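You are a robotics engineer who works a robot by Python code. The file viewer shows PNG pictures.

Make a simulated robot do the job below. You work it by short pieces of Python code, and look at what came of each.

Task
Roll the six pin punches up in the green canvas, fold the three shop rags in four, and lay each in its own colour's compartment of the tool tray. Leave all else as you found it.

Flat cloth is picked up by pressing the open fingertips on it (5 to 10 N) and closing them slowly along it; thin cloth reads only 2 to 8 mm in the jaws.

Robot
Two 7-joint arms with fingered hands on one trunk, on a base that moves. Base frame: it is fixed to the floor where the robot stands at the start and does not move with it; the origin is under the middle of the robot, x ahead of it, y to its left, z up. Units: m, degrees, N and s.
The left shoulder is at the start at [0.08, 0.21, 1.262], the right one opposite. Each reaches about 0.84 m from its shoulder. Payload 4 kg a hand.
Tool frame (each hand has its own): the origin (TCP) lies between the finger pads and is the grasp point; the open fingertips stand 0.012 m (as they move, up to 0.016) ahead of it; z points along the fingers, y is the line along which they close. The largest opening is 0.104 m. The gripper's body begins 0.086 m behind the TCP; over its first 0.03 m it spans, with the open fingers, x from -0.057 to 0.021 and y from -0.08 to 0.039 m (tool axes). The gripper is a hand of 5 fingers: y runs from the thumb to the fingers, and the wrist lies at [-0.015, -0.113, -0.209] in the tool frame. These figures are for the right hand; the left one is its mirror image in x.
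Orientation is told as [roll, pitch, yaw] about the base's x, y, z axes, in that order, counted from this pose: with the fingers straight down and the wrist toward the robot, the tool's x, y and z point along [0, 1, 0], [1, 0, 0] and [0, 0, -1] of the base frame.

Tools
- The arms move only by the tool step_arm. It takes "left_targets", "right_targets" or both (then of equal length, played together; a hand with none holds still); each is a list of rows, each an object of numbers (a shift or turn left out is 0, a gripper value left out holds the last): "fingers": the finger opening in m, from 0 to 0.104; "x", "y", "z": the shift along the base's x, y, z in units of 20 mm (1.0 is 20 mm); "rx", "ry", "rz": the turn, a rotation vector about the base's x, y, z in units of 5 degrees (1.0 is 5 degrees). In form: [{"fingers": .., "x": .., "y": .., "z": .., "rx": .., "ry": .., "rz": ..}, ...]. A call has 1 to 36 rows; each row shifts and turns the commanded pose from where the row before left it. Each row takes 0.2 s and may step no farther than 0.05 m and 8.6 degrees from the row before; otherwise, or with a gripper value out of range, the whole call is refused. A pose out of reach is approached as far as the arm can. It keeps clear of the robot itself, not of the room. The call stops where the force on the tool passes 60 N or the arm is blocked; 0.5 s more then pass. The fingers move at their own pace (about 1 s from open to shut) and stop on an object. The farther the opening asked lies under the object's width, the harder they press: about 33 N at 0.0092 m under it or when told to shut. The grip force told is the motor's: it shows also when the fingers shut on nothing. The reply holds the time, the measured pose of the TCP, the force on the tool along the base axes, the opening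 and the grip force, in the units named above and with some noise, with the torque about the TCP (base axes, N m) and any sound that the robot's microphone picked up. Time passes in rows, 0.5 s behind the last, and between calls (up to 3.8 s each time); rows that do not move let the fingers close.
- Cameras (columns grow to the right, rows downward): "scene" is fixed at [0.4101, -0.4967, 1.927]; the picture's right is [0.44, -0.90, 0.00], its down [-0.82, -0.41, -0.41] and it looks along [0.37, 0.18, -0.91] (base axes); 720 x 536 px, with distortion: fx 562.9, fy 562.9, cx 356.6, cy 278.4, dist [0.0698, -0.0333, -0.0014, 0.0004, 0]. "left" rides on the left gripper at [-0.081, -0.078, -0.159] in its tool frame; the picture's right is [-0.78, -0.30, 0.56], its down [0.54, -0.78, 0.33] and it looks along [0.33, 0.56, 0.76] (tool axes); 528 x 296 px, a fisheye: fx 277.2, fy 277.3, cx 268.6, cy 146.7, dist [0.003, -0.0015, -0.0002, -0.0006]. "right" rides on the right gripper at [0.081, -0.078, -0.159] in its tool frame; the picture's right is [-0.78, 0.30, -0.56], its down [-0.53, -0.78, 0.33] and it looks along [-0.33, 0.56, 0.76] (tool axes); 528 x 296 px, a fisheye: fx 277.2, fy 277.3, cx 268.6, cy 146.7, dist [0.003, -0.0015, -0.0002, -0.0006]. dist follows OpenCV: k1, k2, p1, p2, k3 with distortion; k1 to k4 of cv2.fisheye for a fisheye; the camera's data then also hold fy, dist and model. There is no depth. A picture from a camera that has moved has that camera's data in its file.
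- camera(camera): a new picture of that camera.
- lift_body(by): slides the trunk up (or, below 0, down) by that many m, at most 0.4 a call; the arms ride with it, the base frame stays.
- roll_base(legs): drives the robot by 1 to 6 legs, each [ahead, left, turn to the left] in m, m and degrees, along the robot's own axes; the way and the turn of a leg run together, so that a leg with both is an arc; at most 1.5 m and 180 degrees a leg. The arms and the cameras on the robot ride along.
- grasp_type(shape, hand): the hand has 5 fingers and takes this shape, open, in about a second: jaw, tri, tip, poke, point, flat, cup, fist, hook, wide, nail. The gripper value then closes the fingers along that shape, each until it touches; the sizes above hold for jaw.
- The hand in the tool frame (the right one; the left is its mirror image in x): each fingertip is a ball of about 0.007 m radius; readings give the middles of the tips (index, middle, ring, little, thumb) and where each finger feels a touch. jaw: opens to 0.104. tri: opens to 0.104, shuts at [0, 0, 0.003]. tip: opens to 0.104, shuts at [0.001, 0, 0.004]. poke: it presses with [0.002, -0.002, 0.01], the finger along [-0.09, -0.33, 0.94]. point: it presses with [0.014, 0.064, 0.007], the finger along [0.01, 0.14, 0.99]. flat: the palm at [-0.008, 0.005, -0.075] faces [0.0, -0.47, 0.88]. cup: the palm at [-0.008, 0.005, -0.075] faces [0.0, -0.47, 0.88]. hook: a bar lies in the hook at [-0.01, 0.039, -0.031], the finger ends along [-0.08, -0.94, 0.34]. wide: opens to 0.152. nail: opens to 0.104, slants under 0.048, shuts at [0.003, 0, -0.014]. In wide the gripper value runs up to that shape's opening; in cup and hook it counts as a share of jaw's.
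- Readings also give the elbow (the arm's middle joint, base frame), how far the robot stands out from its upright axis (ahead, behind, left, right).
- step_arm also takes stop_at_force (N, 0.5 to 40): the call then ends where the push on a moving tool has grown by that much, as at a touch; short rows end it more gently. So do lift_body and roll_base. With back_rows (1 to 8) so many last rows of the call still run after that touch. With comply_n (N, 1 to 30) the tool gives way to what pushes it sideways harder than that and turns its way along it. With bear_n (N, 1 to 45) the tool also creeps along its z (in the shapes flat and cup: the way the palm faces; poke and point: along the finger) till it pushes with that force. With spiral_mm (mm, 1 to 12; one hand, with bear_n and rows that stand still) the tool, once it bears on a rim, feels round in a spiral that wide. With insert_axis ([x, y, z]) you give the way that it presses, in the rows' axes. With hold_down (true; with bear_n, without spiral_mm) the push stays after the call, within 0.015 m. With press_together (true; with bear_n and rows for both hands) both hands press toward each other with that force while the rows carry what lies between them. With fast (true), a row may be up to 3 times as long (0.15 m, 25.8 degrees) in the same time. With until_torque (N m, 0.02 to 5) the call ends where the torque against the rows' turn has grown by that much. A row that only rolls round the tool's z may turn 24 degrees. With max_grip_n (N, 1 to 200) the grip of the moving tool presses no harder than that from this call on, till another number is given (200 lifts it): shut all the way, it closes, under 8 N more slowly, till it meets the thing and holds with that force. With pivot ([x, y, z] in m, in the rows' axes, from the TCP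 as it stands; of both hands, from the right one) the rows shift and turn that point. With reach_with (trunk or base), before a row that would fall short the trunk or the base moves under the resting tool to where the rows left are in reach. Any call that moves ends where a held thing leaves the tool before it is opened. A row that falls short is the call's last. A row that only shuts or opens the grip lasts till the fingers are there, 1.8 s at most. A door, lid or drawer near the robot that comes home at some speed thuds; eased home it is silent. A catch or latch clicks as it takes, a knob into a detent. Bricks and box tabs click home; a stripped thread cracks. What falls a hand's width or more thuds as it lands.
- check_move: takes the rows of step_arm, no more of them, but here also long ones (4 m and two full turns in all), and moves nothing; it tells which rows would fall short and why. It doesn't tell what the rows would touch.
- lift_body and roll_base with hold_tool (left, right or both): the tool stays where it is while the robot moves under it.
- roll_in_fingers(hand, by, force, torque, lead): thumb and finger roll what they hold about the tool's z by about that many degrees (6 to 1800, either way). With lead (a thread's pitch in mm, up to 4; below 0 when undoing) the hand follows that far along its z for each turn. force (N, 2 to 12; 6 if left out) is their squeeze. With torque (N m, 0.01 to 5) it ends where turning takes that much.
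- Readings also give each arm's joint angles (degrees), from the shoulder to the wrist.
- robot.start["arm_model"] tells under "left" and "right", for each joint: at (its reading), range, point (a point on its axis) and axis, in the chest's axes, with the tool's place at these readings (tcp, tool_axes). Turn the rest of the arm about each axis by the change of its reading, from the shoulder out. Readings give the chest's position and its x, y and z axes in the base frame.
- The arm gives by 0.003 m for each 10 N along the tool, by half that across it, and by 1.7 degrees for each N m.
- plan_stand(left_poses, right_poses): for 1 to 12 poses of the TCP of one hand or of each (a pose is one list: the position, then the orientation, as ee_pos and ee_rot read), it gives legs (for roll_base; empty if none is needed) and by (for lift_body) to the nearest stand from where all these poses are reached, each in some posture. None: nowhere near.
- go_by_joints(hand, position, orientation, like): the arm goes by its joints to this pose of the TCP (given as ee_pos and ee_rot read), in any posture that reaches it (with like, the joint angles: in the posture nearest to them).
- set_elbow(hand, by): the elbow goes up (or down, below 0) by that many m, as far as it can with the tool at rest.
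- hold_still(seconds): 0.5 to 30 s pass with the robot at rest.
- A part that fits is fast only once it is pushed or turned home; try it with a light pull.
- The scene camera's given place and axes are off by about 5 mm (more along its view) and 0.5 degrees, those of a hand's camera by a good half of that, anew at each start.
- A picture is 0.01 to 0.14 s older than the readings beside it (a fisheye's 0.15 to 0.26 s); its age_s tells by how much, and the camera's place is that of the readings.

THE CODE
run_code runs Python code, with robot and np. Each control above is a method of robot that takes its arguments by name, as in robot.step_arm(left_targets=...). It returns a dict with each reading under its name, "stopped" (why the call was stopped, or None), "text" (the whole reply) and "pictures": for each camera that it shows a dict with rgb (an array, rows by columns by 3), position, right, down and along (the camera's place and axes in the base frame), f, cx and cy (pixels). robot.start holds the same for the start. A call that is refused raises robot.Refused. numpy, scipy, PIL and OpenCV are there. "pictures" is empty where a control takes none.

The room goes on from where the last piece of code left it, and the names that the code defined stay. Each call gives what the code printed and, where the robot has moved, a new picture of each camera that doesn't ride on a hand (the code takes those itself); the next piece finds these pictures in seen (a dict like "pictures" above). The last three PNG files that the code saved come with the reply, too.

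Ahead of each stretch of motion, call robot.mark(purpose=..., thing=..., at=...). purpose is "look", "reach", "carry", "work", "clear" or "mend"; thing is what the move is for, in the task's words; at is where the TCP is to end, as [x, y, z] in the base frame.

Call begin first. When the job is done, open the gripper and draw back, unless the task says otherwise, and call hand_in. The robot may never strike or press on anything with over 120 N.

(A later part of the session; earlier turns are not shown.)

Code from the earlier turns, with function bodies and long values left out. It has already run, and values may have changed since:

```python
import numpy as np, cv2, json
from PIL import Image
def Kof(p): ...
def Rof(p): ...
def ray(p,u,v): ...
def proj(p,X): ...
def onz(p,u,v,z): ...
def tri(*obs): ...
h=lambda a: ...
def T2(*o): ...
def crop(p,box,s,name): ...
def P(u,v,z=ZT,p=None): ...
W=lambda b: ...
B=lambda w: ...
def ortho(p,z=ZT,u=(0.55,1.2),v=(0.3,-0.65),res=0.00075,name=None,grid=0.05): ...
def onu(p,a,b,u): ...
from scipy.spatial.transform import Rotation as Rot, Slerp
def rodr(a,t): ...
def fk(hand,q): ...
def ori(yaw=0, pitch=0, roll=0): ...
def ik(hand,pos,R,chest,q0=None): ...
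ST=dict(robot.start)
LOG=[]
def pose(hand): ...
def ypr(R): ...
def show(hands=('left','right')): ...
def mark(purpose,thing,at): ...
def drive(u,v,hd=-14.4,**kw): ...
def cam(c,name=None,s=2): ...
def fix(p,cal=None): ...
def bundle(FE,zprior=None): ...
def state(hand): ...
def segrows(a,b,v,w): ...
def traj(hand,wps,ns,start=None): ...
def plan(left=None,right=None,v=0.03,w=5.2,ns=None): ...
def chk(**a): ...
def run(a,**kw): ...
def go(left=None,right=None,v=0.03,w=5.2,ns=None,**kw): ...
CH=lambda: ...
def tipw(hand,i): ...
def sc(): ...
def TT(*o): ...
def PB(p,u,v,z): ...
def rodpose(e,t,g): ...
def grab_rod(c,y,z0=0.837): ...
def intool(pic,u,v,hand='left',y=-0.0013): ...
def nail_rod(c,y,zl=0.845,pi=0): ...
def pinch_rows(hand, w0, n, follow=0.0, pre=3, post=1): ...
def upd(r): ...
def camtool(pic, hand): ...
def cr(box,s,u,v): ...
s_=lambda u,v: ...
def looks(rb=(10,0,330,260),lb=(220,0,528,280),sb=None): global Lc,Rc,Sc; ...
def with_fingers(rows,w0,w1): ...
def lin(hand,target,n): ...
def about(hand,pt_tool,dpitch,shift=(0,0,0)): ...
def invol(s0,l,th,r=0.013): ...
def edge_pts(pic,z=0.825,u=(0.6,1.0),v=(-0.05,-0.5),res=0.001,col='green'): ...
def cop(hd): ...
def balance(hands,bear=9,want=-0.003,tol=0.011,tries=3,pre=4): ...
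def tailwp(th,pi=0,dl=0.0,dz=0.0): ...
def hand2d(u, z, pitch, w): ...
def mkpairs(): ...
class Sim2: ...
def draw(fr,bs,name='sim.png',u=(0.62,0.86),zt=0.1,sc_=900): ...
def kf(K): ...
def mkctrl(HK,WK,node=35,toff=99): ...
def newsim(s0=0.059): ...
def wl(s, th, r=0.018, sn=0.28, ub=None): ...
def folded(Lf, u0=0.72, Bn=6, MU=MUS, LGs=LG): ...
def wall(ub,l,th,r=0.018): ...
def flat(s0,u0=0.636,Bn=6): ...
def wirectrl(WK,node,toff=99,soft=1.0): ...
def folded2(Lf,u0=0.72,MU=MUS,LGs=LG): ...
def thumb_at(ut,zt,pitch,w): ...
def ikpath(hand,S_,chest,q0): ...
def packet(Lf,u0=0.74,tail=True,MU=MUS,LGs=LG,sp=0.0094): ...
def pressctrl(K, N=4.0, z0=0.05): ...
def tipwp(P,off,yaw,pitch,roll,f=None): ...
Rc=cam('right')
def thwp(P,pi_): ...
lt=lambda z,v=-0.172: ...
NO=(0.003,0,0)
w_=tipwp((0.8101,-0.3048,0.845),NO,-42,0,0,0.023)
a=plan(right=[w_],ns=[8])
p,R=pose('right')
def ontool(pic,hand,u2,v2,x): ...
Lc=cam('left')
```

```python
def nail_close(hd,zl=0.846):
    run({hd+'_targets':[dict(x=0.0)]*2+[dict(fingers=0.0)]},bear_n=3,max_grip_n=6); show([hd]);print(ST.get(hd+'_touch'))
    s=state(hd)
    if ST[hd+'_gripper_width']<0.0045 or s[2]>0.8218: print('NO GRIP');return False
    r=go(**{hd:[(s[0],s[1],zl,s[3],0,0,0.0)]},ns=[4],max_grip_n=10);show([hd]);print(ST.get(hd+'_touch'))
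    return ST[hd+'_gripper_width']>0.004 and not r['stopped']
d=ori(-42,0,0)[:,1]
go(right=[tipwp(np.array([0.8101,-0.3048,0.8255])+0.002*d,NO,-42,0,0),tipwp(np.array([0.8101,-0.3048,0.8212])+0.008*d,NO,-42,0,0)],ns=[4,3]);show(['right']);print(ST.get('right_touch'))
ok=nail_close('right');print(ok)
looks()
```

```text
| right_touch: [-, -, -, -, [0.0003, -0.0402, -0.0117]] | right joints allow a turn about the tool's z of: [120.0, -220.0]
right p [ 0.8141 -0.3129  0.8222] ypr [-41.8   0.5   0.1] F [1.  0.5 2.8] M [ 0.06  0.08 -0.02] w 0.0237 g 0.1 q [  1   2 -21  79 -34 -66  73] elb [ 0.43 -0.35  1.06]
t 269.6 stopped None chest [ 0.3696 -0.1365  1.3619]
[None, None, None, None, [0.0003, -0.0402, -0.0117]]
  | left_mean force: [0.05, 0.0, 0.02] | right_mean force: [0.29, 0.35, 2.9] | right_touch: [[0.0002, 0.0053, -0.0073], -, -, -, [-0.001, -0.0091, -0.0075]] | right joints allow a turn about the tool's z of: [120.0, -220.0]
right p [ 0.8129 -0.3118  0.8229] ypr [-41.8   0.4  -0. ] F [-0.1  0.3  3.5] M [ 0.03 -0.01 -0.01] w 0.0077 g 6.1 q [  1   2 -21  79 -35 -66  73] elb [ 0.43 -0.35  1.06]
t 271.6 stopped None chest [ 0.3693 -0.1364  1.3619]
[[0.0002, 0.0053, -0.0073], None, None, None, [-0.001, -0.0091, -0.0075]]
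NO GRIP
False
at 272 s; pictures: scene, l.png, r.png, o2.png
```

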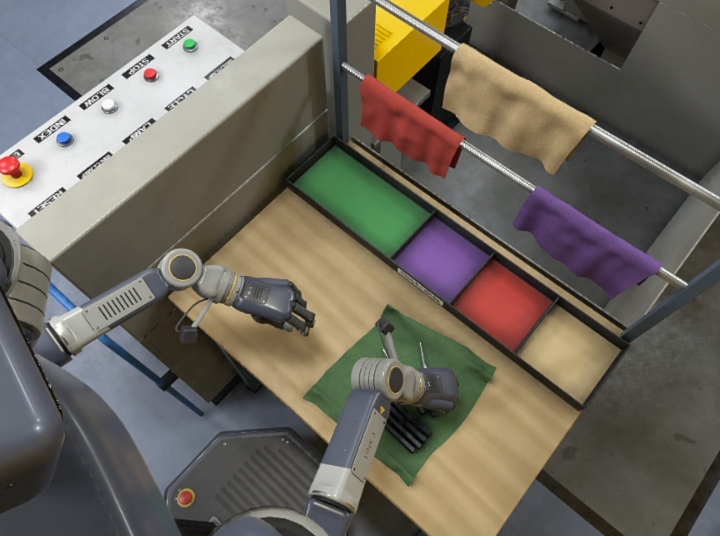

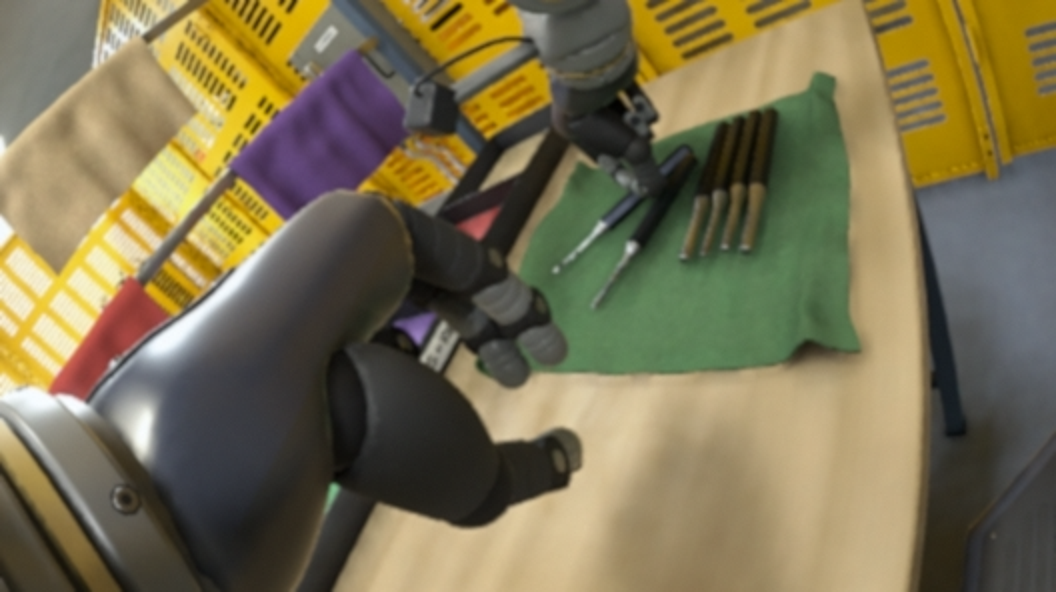

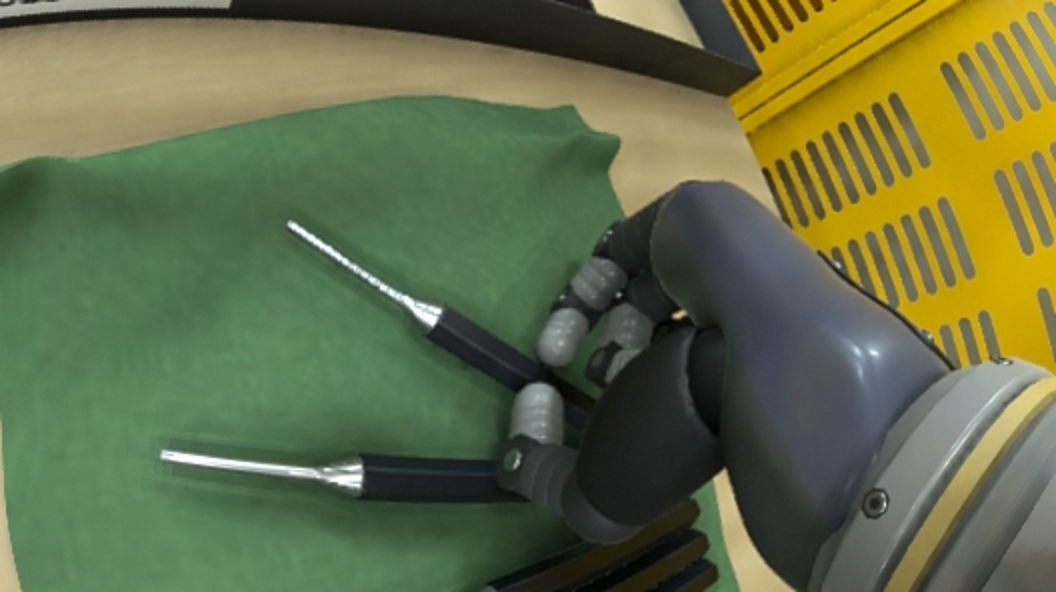

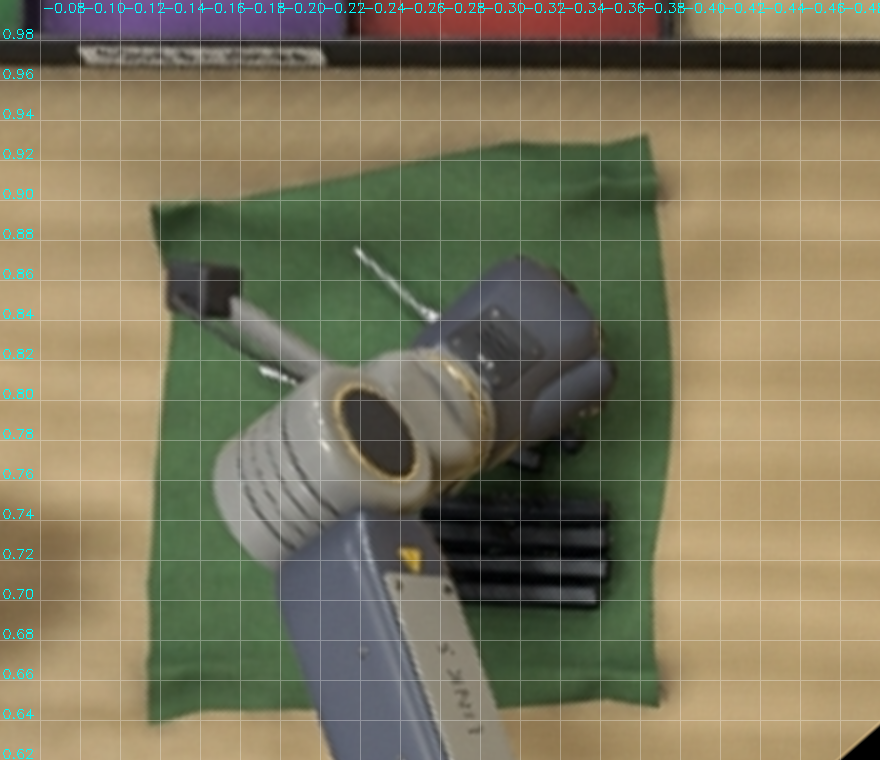

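```python
mark('carry','pin punch',(0.7146,-0.215,0.826))
s=state('right')
r=go(right=[(s[0],s[1],0.848,s[3],0,0,0.0)],ns=[5],max_grip_n=10);show(['right']);print(ST.get('right_touch'))
looks()
```

```text
STOPPED: stopped in row 4 (right hand): the held thing left the tool; the commanded pose is now the measured one
right p [ 0.8121 -0.3152  0.8308] ypr [-41.9   0.1  -0.2] F [0.5 0.9 0.1] M [ 0.02 -0.05  0.  ] w 0.0 g 7.7 q [  0   2 -21  81 -35 -67  72] elb [ 0.44 -0.35  1.06]
t 272.9 stopped stopped in row 4 (right hand): the held thing left the tool; the commanded pose is now the measured one chest [ 0.3699 -0.1368  1.3618]
None
at 273 s; pictures: scene, l.png, r.png, o2.png
```

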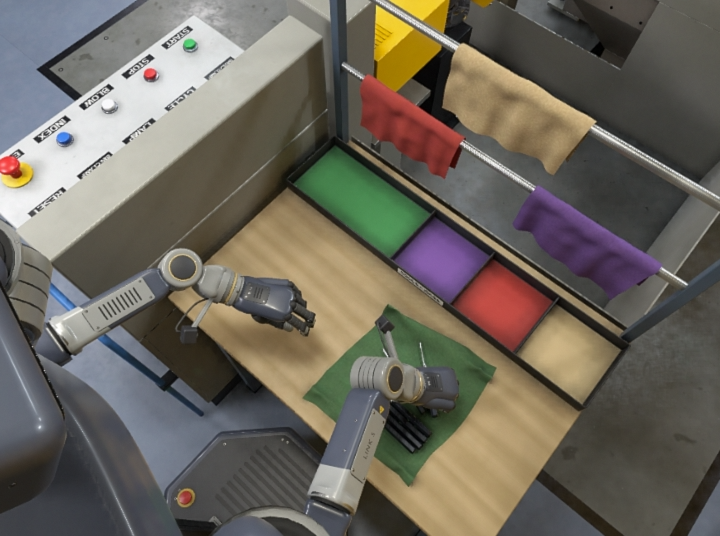

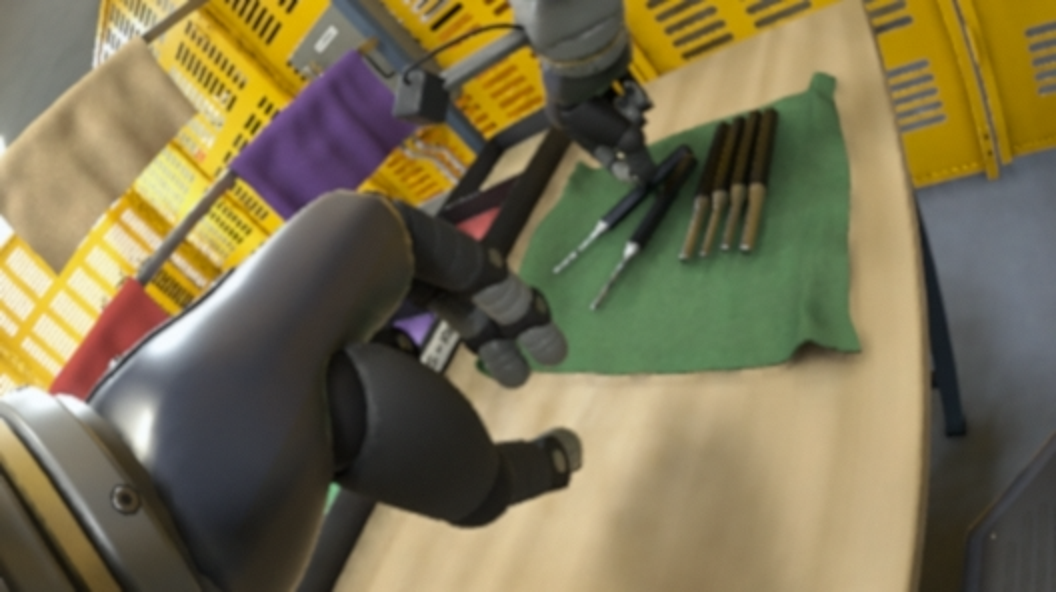

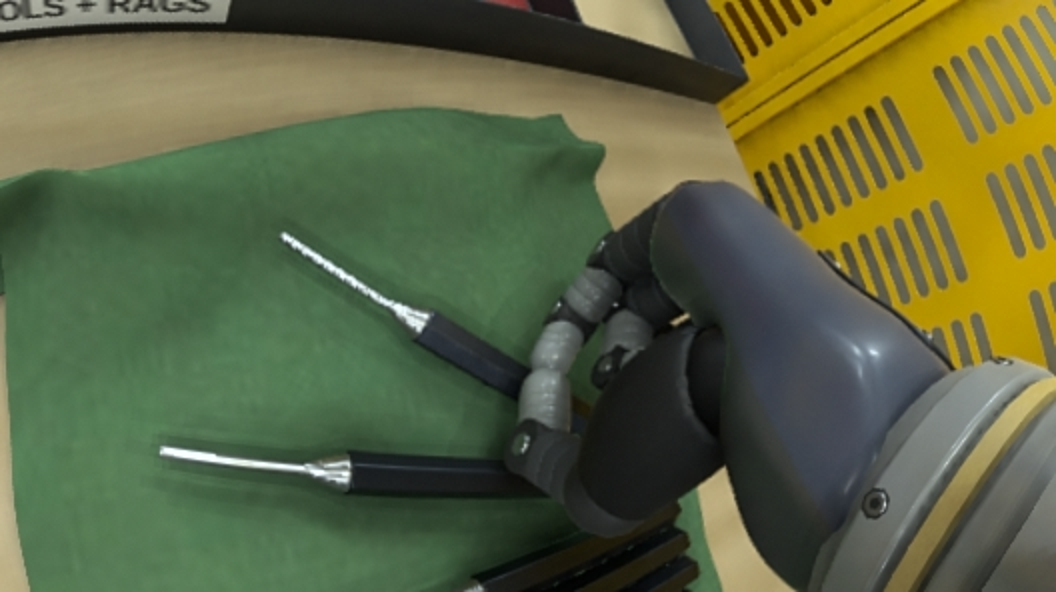

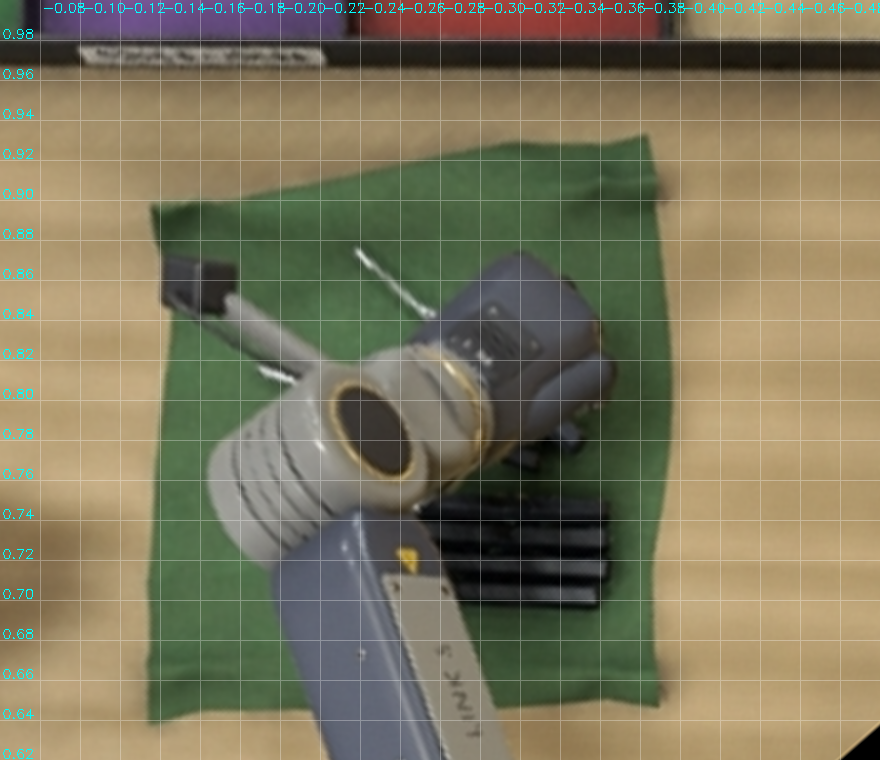

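```python
t6=PB(Rc,283,237,0.8287);e6=PB(Rc,424,327,0.8287);d6=(t6-e6)/np.linalg.norm(t6-e6);c6=e6-d6*0.0425;y6=-np.degrees(np.arctan2(d6[0],d6[1]));print(t6,e6,c6,y6)
mark('mend','pin punch',(c6[0]+0.013,c6[1]-0.012,0.82))
d=ori(y6,0,0)[:,1];c=np.array([c6[0],c6[1],0])
run(dict(right_targets=[dict(fingers=0.023)]))
go(right=[tipwp(c+[0,0,0.8258]+0.003*d,NO,y6,0,0),tipwp(c+[0,0,0.8235]+0.013*d,NO,y6,0,0),tipwp(c+[0,0,0.8215]+0.022*d,NO,y6,0,0)],ns=[3,3,3]);show(['right']);print(ST.get('right_touch'))
Rc=cam('right','r.png')
ortho(fix(Rc),z=0.8287,u=(0.70,0.92),v=(-0.18,-0.40),res=0.00025,name='o3.png',grid=0.01)
```

```text
[ 0.8787 -0.2374  0.8287] [ 0.8421 -0.2794  0.8287] [ 0.8142 -0.3115  0.8287] -41.081359688765914
  | left_mean force: [-0.14, 0.05, 0.17] | right_mean force: [-0.13, -0.01, -0.34] | right joints allow a turn about the tool's z of: [120.0, -230.0]
  | right joints allow a turn about the tool's z of: [120.0, -210.0]
right p [ 0.8292 -0.3251  0.8205] ypr [-40.9   0.2   0.2] F [ 0.2  0.4 -0.5] M [0.02 0.   0.  ] w 0.0215 g 0.1 q [  2   4 -20  77 -33 -63  70] elb [ 0.45 -0.35  1.07]
t 275.9 stopped None chest [ 0.3699 -0.1367  1.3618]
None
at 276 s; pictures: scene, r.png, o3.png
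```

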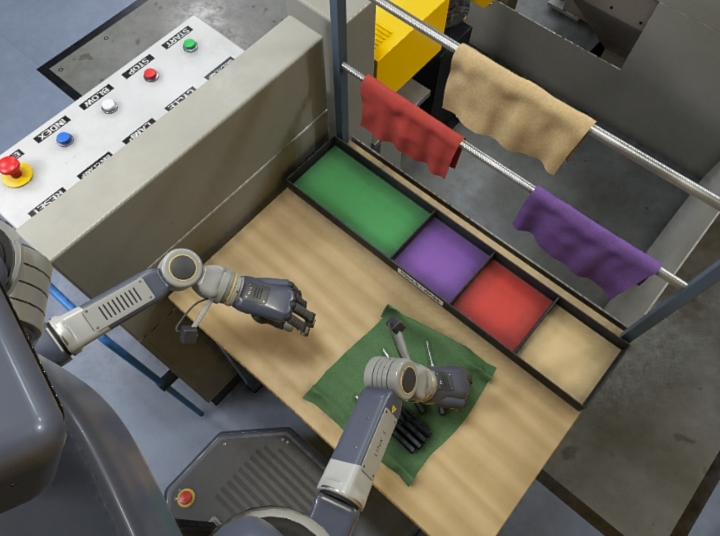

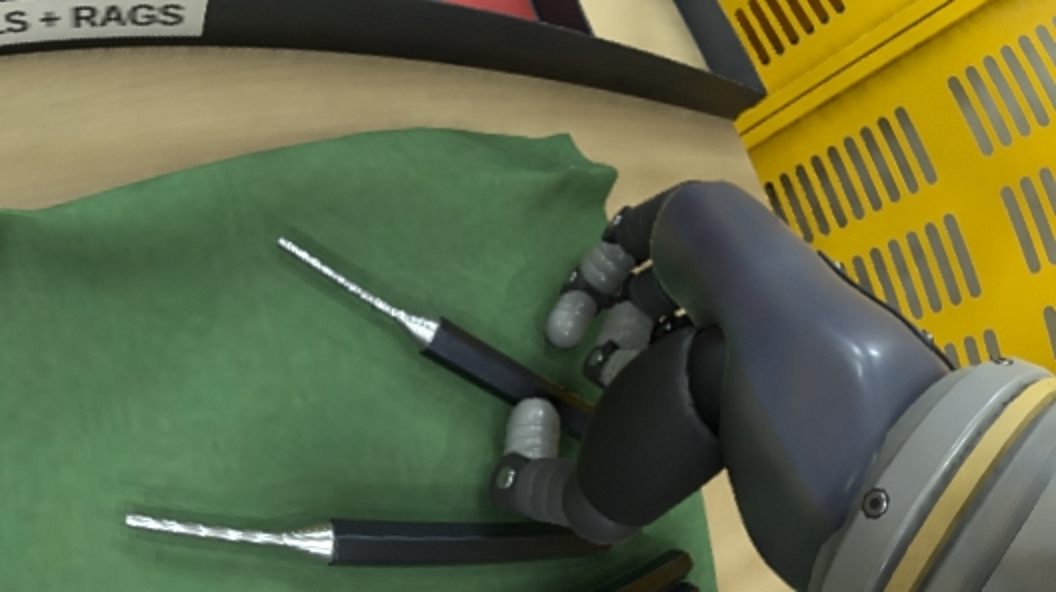

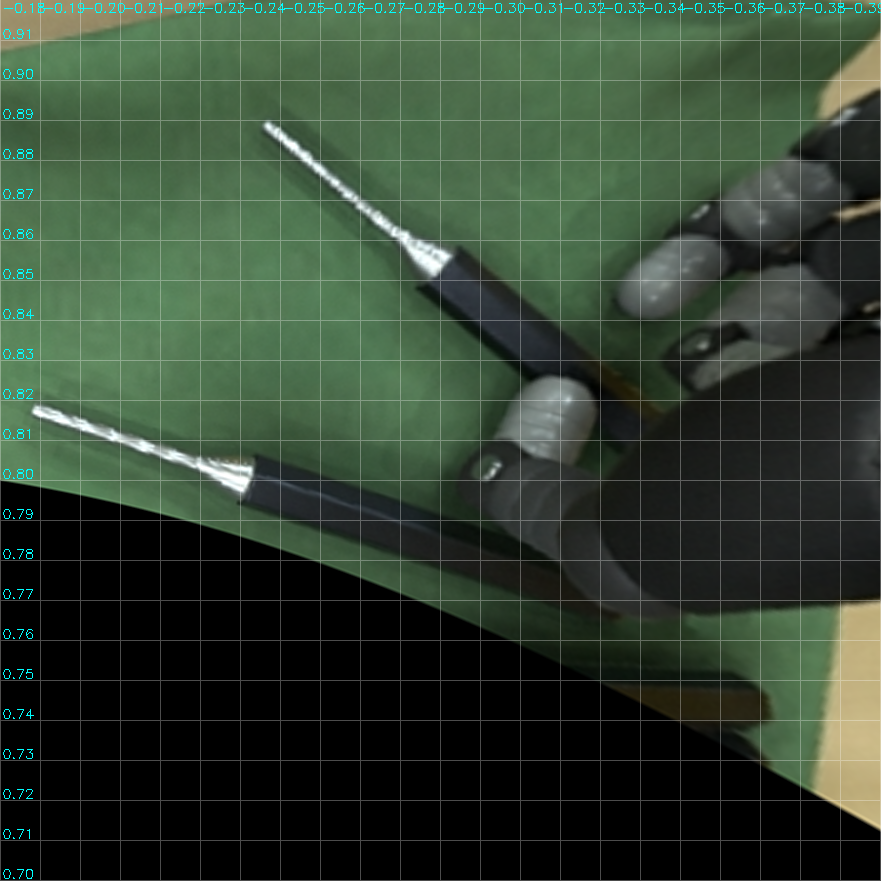

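```python
mark('carry','pin punch',(0.7146,-0.215,0.826))
def nail_close(hd,zl=0.846,pre=3):
    run({hd+'_targets':[dict(x=0.0)]*pre+[dict(fingers=0.0)]},bear_n=3,max_grip_n=6); show([hd]);print(ST.get(hd+'_touch'))
    s=state(hd)
    if ST[hd+'_gripper_width']<0.0045 or s[2]>0.8212: print('NO GRIP');return False
    r=go(**{hd:[(s[0],s[1],zl,s[3],0,0,0.0)]},ns=[5],max_grip_n=10);show([hd]);print(ST.get(hd+'_touch'))
    return ST[hd+'_gripper_width']>0.004 and not r['stopped']
ok=nail_close('right');print(ok)
looks()
```

```text
| left_mean force: [-0.09, 0.15, 0.02] | right_mean force: [-0.35, 0.24, 1.12] | right_touch: [[0.0005, 0.0038, -0.0096], -, -, -, [0.0019, -0.008, -0.0105]] | right joints allow a turn about the tool's z of: [120.0, -210.0]
right p [ 0.831  -0.3265  0.8178] ypr [-40.9   0.1   0.3] F [-0.8 -0.5  3.7] M [-0.   -0.03  0.02] w 0.0067 g 5.8 q [  2   4 -20  76 -34 -62  70] elb [ 0.45 -0.35  1.06]
t 278.7 stopped None chest [ 0.3694 -0.1367  1.3618]
[[0.0005, 0.0038, -0.0096], None, None, None, [0.0019, -0.008, -0.0105]]
  | right_touch: [[0.0007, 0.0044, -0.009], -, -, -, [0.0021, -0.0096, -0.0099]] | right joints allow a turn about the tool's z of: [120.0, -220.0]
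right p [ 0.8297 -0.3264  0.8456] ypr [-40.9   0.2  -0.4] F [ 0.1 -0.1  0.1] M [ 0.01 -0.01  0.03] w 0.006 g 10.2 q [  2   4 -20  81 -32 -68  67] elb [ 0.45 -0.36  1.06]
t 280.1 stopped None chest [ 0.3706 -0.1357  1.3624]
[[0.0007, 0.0044, -0.009], None, None, None, [0.0021, -0.0096, -0.0099]]
True
at 280 s; pictures: scene, l.png, r.png, o2.png
```

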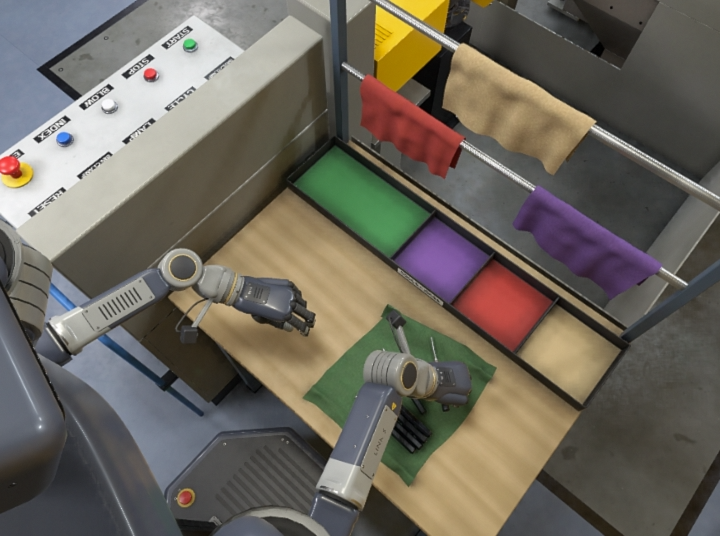

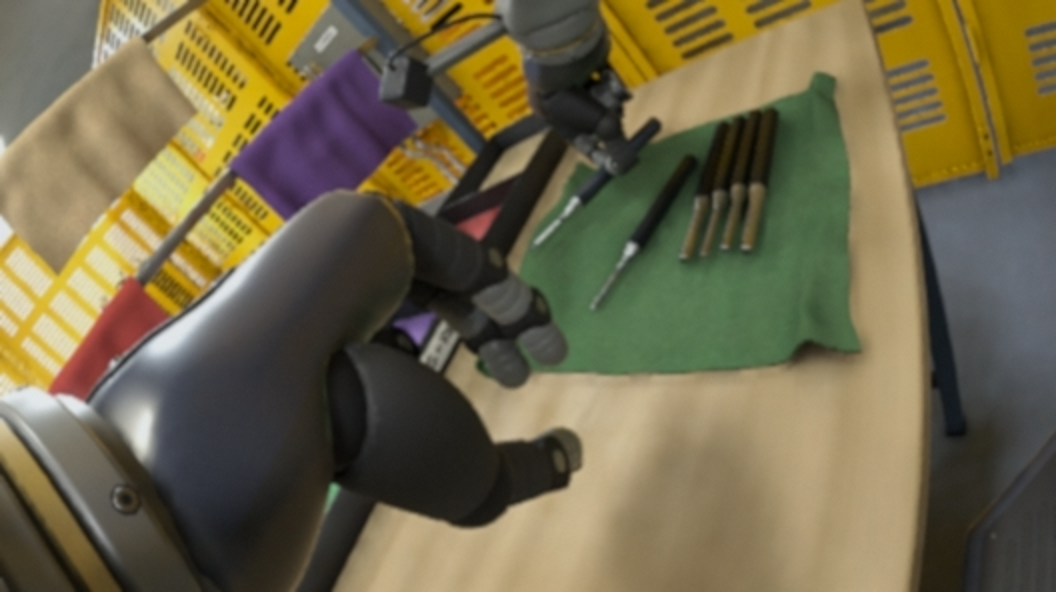

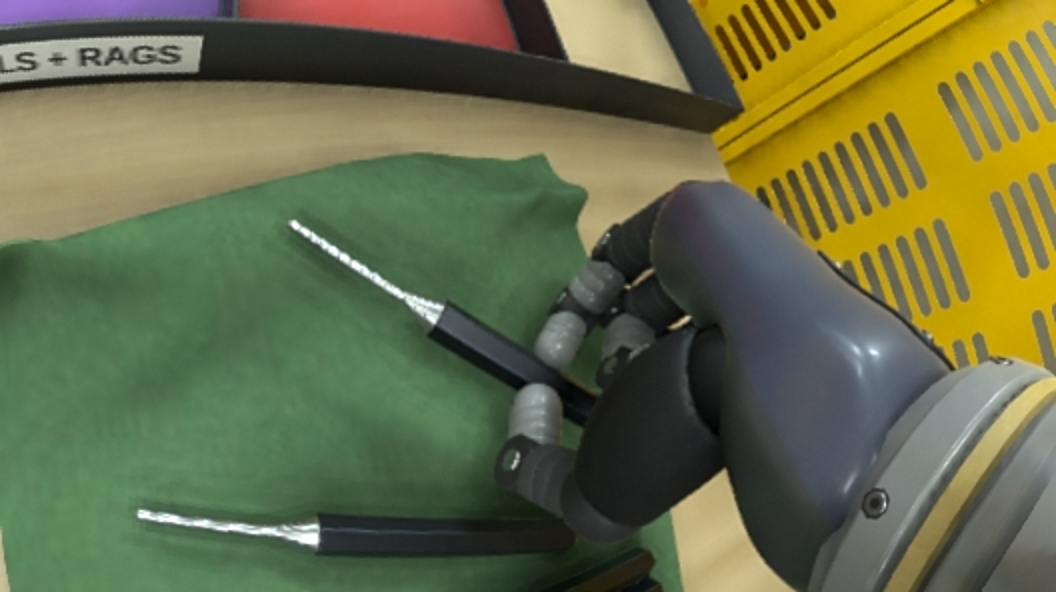

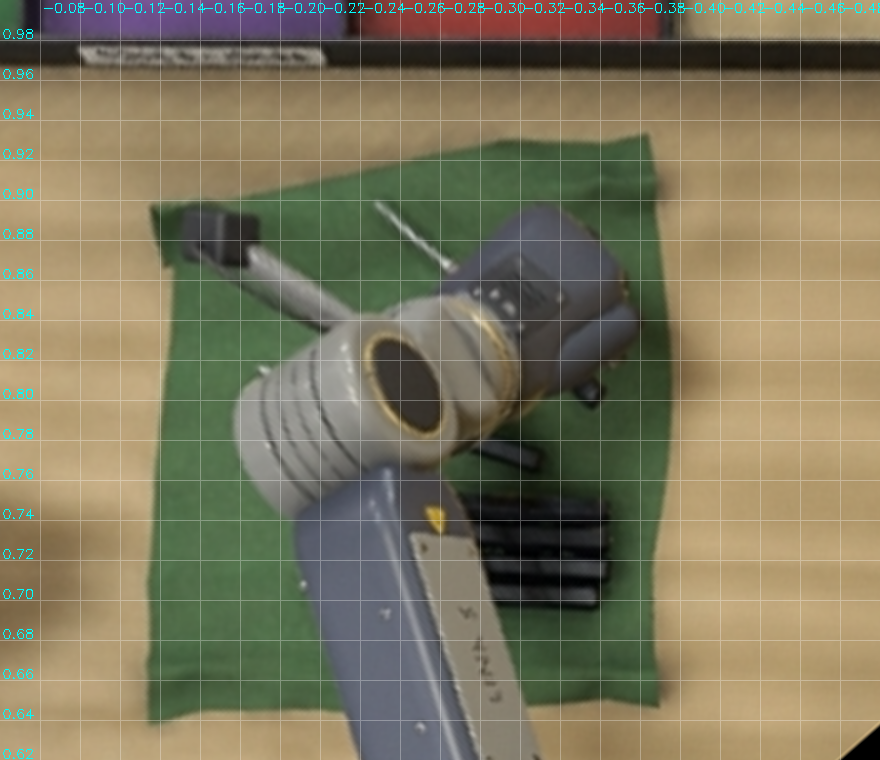

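```python
p,R=pose('right')
for nm,(x,y) in dict(tip=(292,224),sh=(437,319)).items(): print(nm,R.T@(PB(Rc,x,y,p[2]+0.0105)-p))
print(TT((Rc,292,224),(Lc,536,242)),p[2]+0.0105)
def rowsZ(Z):
    rows=[]
    for i in range(1,len(Z)):
        dp=W(Z[i,:3]-Z[i-1,:3])/0.02
        rv=np.degrees(W(Rot.from_matrix(ori(*Z[i,3:6])@ori(*Z[i-1,3:6]).T).as_rotvec()))/5
        rows.append(dict(x=float(dp[0]),y=float(dp[1]),z=float(dp[2]),rx=float(rv[0]),ry=float(rv[1]),rz=float(rv[2])))
    return rows
def trap(n,k=3):
    v_=np.minimum(np.minimum(np.arange(n)+0.7,np.arange(n)[::-1]+0.7)/k,1);return np.r_[0,np.cumsum(v_)]/v_.sum()
def turnpath(hd,tgt,n,hump=0.012):
    s=state(hd);s[3]=tgt[3]+(s[3]-tgt[3]) ;f=trap(n)[:,None];Z=s+(np.array(tgt)-s)*f;Z[:,2]+=hump*np.sin(np.pi*f[:,0])**0.7 if False else hump*np.sin(np.pi*np.clip(f[:,0],0,1));return rowsZ(Z)
rows=turnpath('right',(0.7145,-0.2165,0.846,178.3,0,0),30)
chk(right_targets=rows)
```

```text
tip [ 0.0987 -0.0046 -0.0112]
sh [ 0.045  -0.0043 -0.0108]
(array([ 0.8915, -0.2511,  0.8517]), [0.0019, 0.0019]) 0.8561
30 rows: every row is in reach
right fingertips at the last pose, as now bent (base frame): [[0.628, -0.388, 0.857], [0.643, -0.381, 0.902], [0.65, -0.365, 0.909], [0.654, -0.354, 0.914], [0.65, -0.395, 0.859]]
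at 280 s; pictures: scene
```

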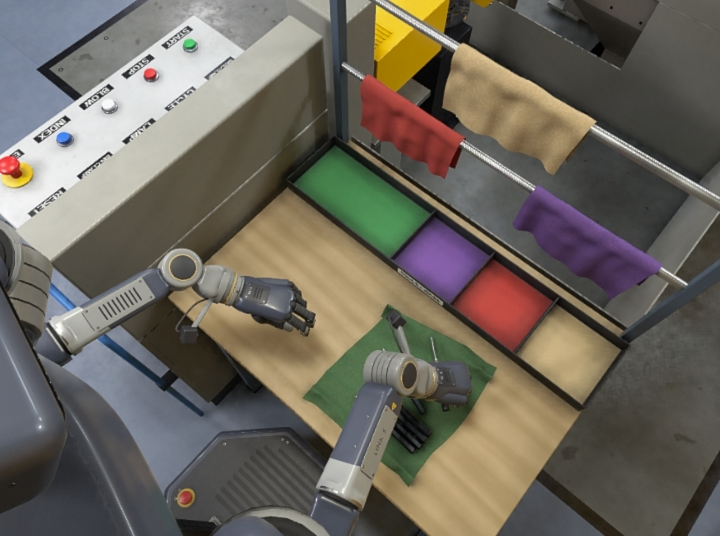

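```python
rows=turnpath('right',(0.7127,-0.217,0.845,178.3,0,0),30)
run(dict(right_targets=rows));show(['right']);print(ST.get('right_touch'))
looks()
ortho(fix(Rc),z=0.8287,u=(0.64,0.84),v=(-0.12,-0.40),res=0.00025,name='o3.png',grid=0.01)
```

```text
| right_touch: [[-0.0001, 0.0043, -0.008], -, -, -, [0.0007, -0.0091, -0.0095]] | right joints allow a turn about the tool's z of: [190.0, -70.0]
right p [ 0.7144 -0.2179  0.8434] ypr [178.3  -0.2   0.2] F [-0.4 -1.  -1.5] M [-0.01  0.01 -0.02] w 0.0058 g 10.1 q [  -6   26  -26   56   29 -113 -149] elb [ 0.56 -0.34  1.09]
t 286.5 stopped None chest [ 0.371  -0.1355  1.3624]
[[-0.0001, 0.0043, -0.008], None, None, None, [0.0007, -0.0091, -0.0095]]
at 286 s; pictures: scene, r.png, o2.png, o3.png
```

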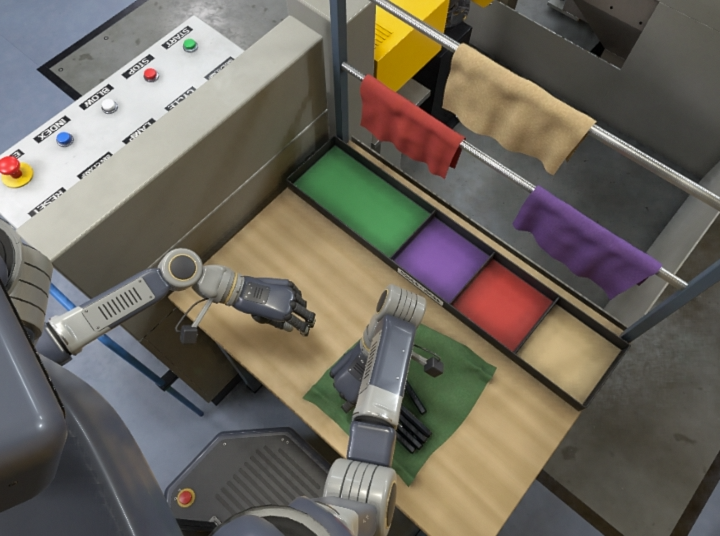

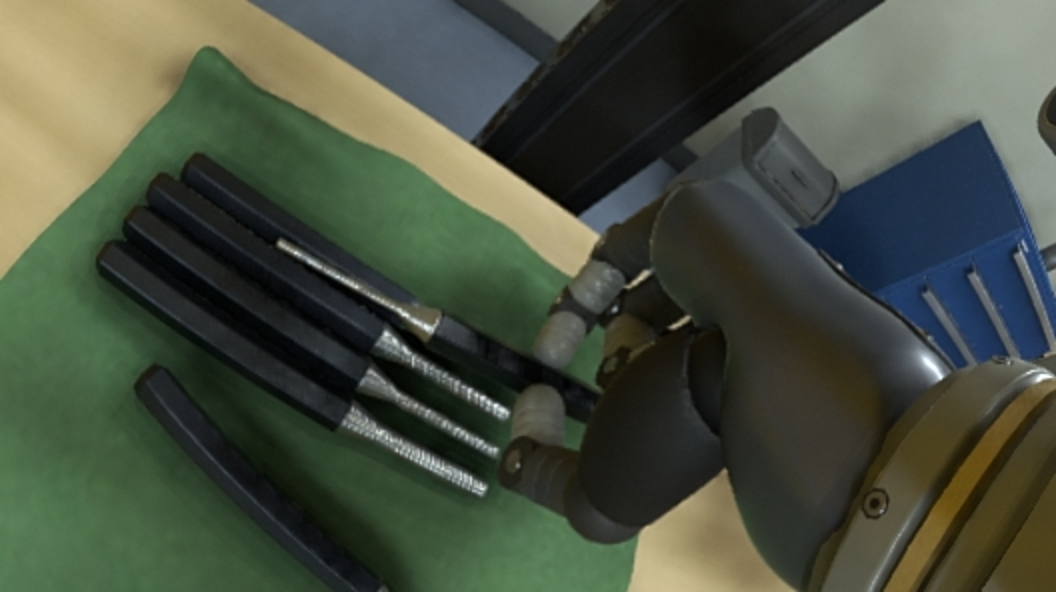

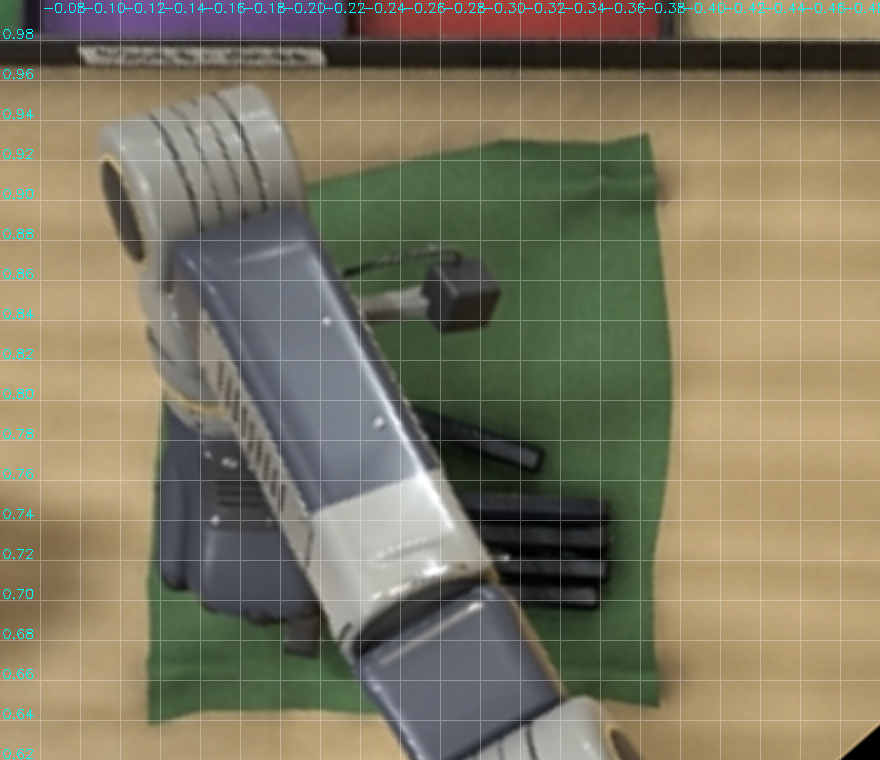

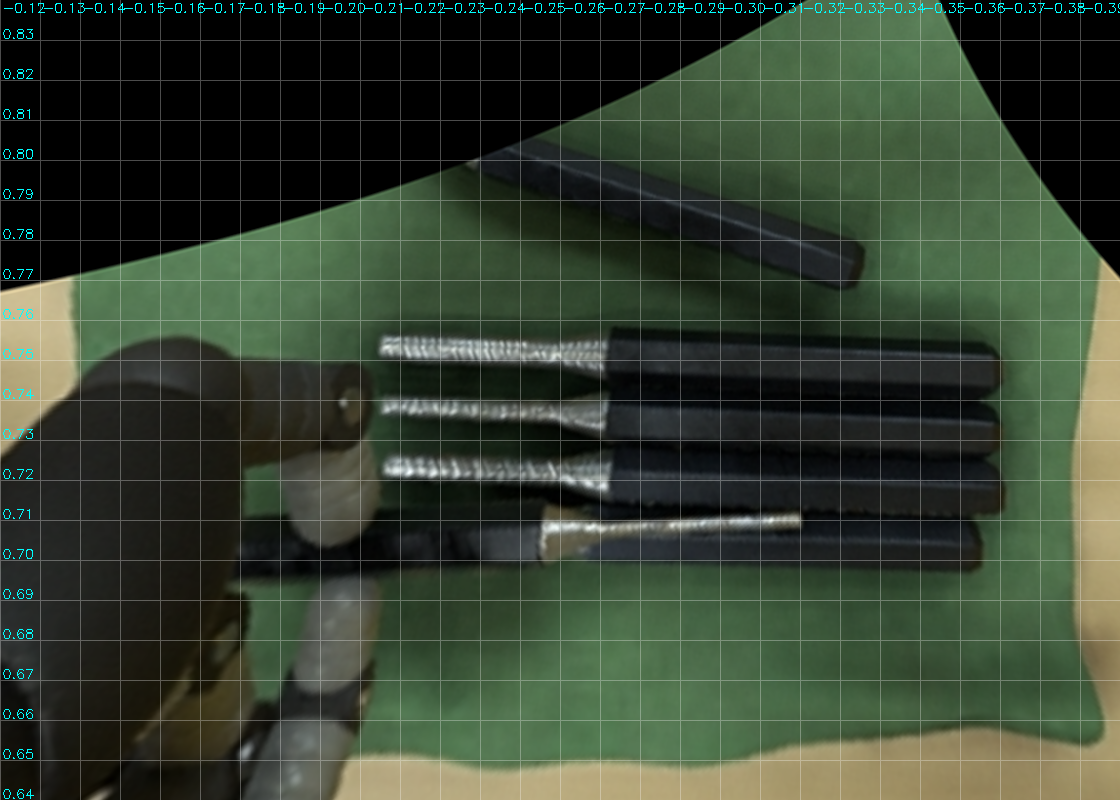

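```python
p,R=pose('right')
for nm,(x,y) in dict(tip=(277,243),sh=(434,326)).items(): X=PB(Rc,x,y,p[2]+0.0105);print(nm,X,R.T@(X-p))
crop(Lc,(270,20,440,170),7,'c2.png')
print(PB(Rc,277,243,0.847),PB(Rc,277,243,0.86))
```

```text
tip [ 0.7228 -0.3173  0.8539] [ 0.0992 -0.0113 -0.0102]
sh [ 0.719  -0.2623  0.8539] [ 0.0443 -0.0059 -0.0104]
[ 0.7195 -0.318   0.847 ] [ 0.7258 -0.3167  0.86  ]
at 286 s; pictures: c2.png
```

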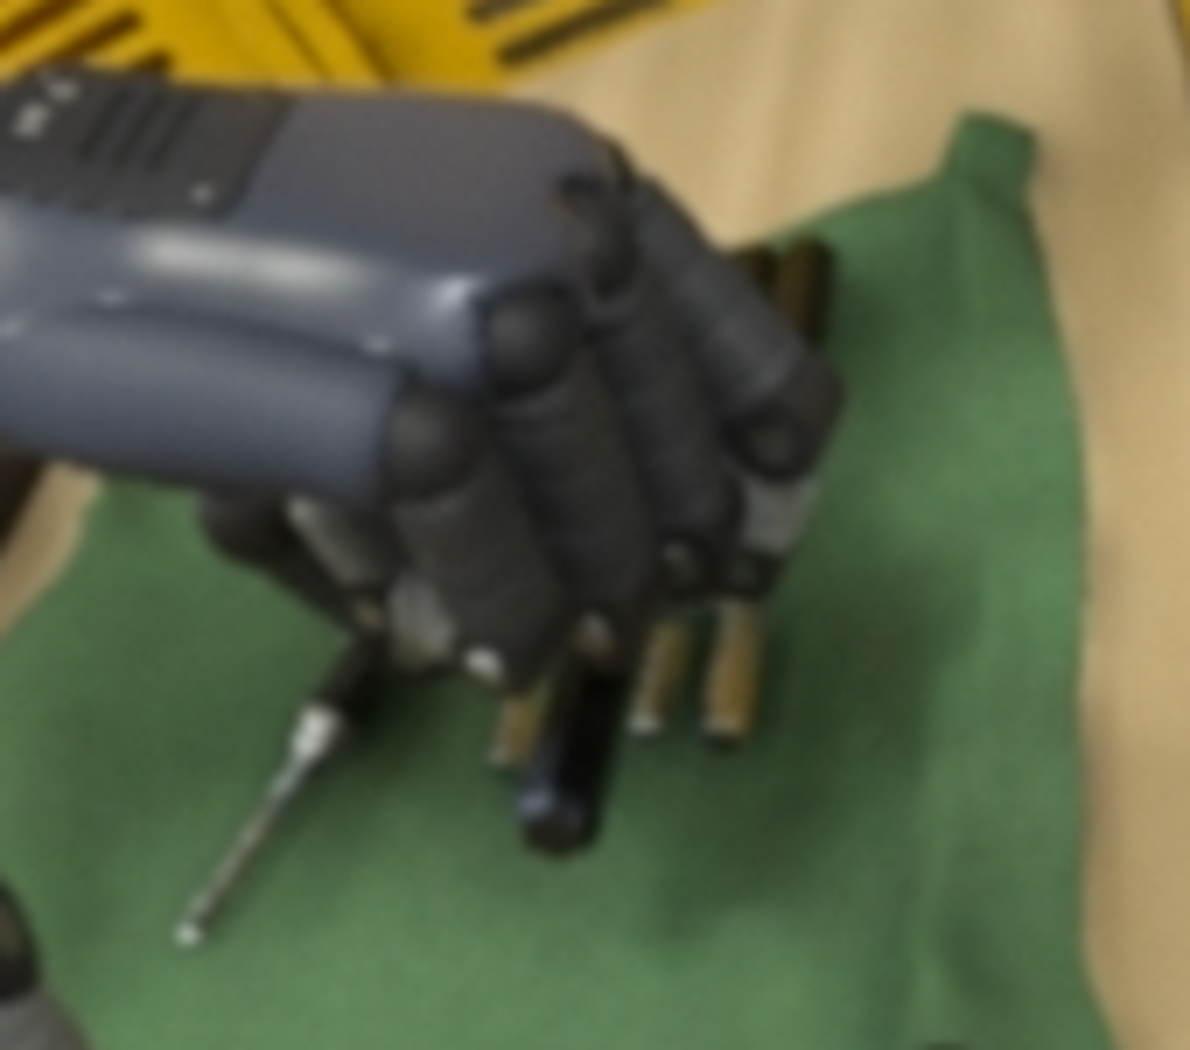

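```python
lb=(270,20,440,170)
c0=B(fix(Lc)['position']);P=PB(Lc,*cr(lb,7,558,822),0.8);dd=P-c0;print('end',c0+dd*(-0.1675-c0[1])/dd[1])
P=PB(Lc,*cr(lb,7,724,730),0.8);dd=P-c0;print('A1 tip',c0+dd*(-0.2105-c0[1])/dd[1])
P=PB(Lc,*cr(lb,7,646,722),0.8);dd=P-c0;print('A2 tip',c0+dd*(-0.2155-c0[1])/dd[1])
crop(Sc,(380,400,440,460),14,'c1.png')
```

```text
end [ 0.7191 -0.1675  0.8574]
A1 tip [ 0.7103 -0.2105  0.8298]
A2 tip [ 0.7254 -0.2155  0.8313]
at 286 s; pictures: c1.png
```

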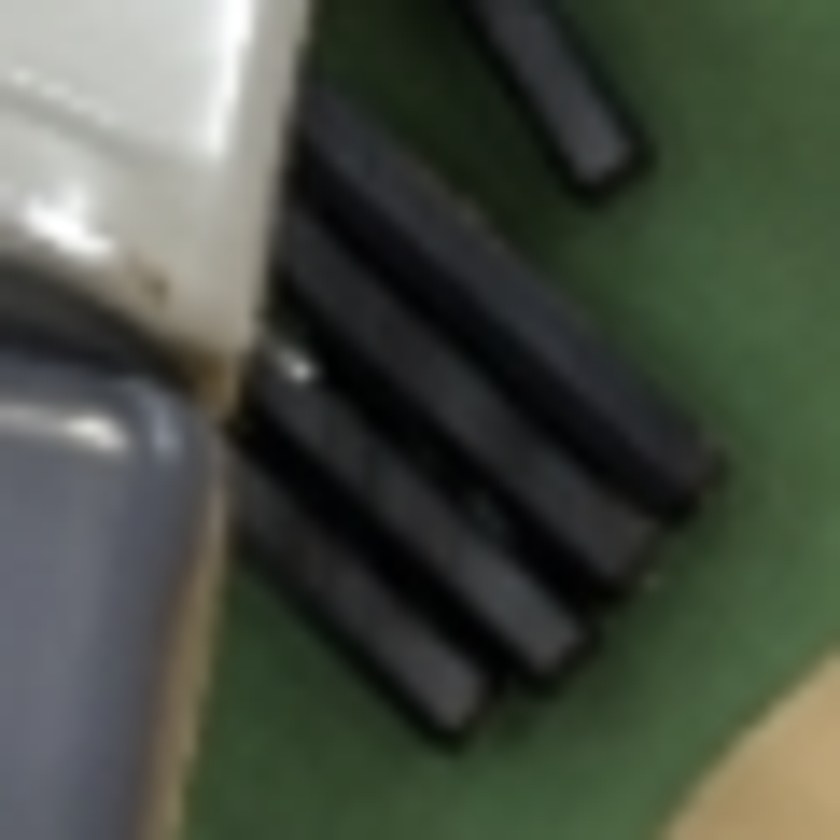

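```python
go(right=[(0.7128,-0.2178,0.8285,176,0,0)],ns=[6]);show(['right']);print(ST.get('right_touch'))
Rc=cam('right','r0.png')
mark('clear','pin punch',(0.72,-0.222,0.85))
s=state('right')
run(dict(right_targets=[dict(fingers=0.012),dict(fingers=0.023)]+plan(right=[(s[0],s[1],0.85,s[3],0,0)],ns=[4])['right_targets']));show(['right'])
looks()
ortho(fix(Rc),z=0.8287,u=(0.64,0.84),v=(-0.12,-0.40),res=0.00025,name='o3.png',grid=0.01)
Image.fromarray(Rc['rgb']).resize((1056,592),Image.BICUBIC).save('r.png');crop(Lc,(270,20,440,170),7,'c2.png')
```

```text
| right_touch: [[-0.0003, 0.004, -0.0085], -, -, -, [0.0006, -0.0086, -0.01]] | right joints allow a turn about the tool's z of: [180.0, -40.0]
right p [ 0.7135 -0.2166  0.829 ] ypr [175.7   0.    0. ] F [ 0.2 -1.  -0.5] M [-0.    0.01 -0.04] w 0.0057 g 9.5 q [  -5   25  -25   54   30 -109 -149] elb [ 0.56 -0.35  1.08]
t 288.2 stopped None chest [ 0.3709 -0.1354  1.3624]
[[-0.0003, 0.004, -0.0085], None, None, None, [0.0006, -0.0086, -0.01]]
  | right joints allow a turn about the tool's z of: [180.0, -70.0]
right p [ 0.7115 -0.2162  0.8499] ypr [175.8  -0.1   0.1] F [-0.3  0.3 -0.5] M [0.03 0.03 0.  ] w 0.0225 g 0.1 q [  -5   25  -25   59   30 -113 -147] elb [ 0.56 -0.35  1.08]
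t 290.6 stopped None chest [ 0.3707 -0.1355  1.3624]
at 291 s; pictures: scene, o3.png, r.png, c2.png
```

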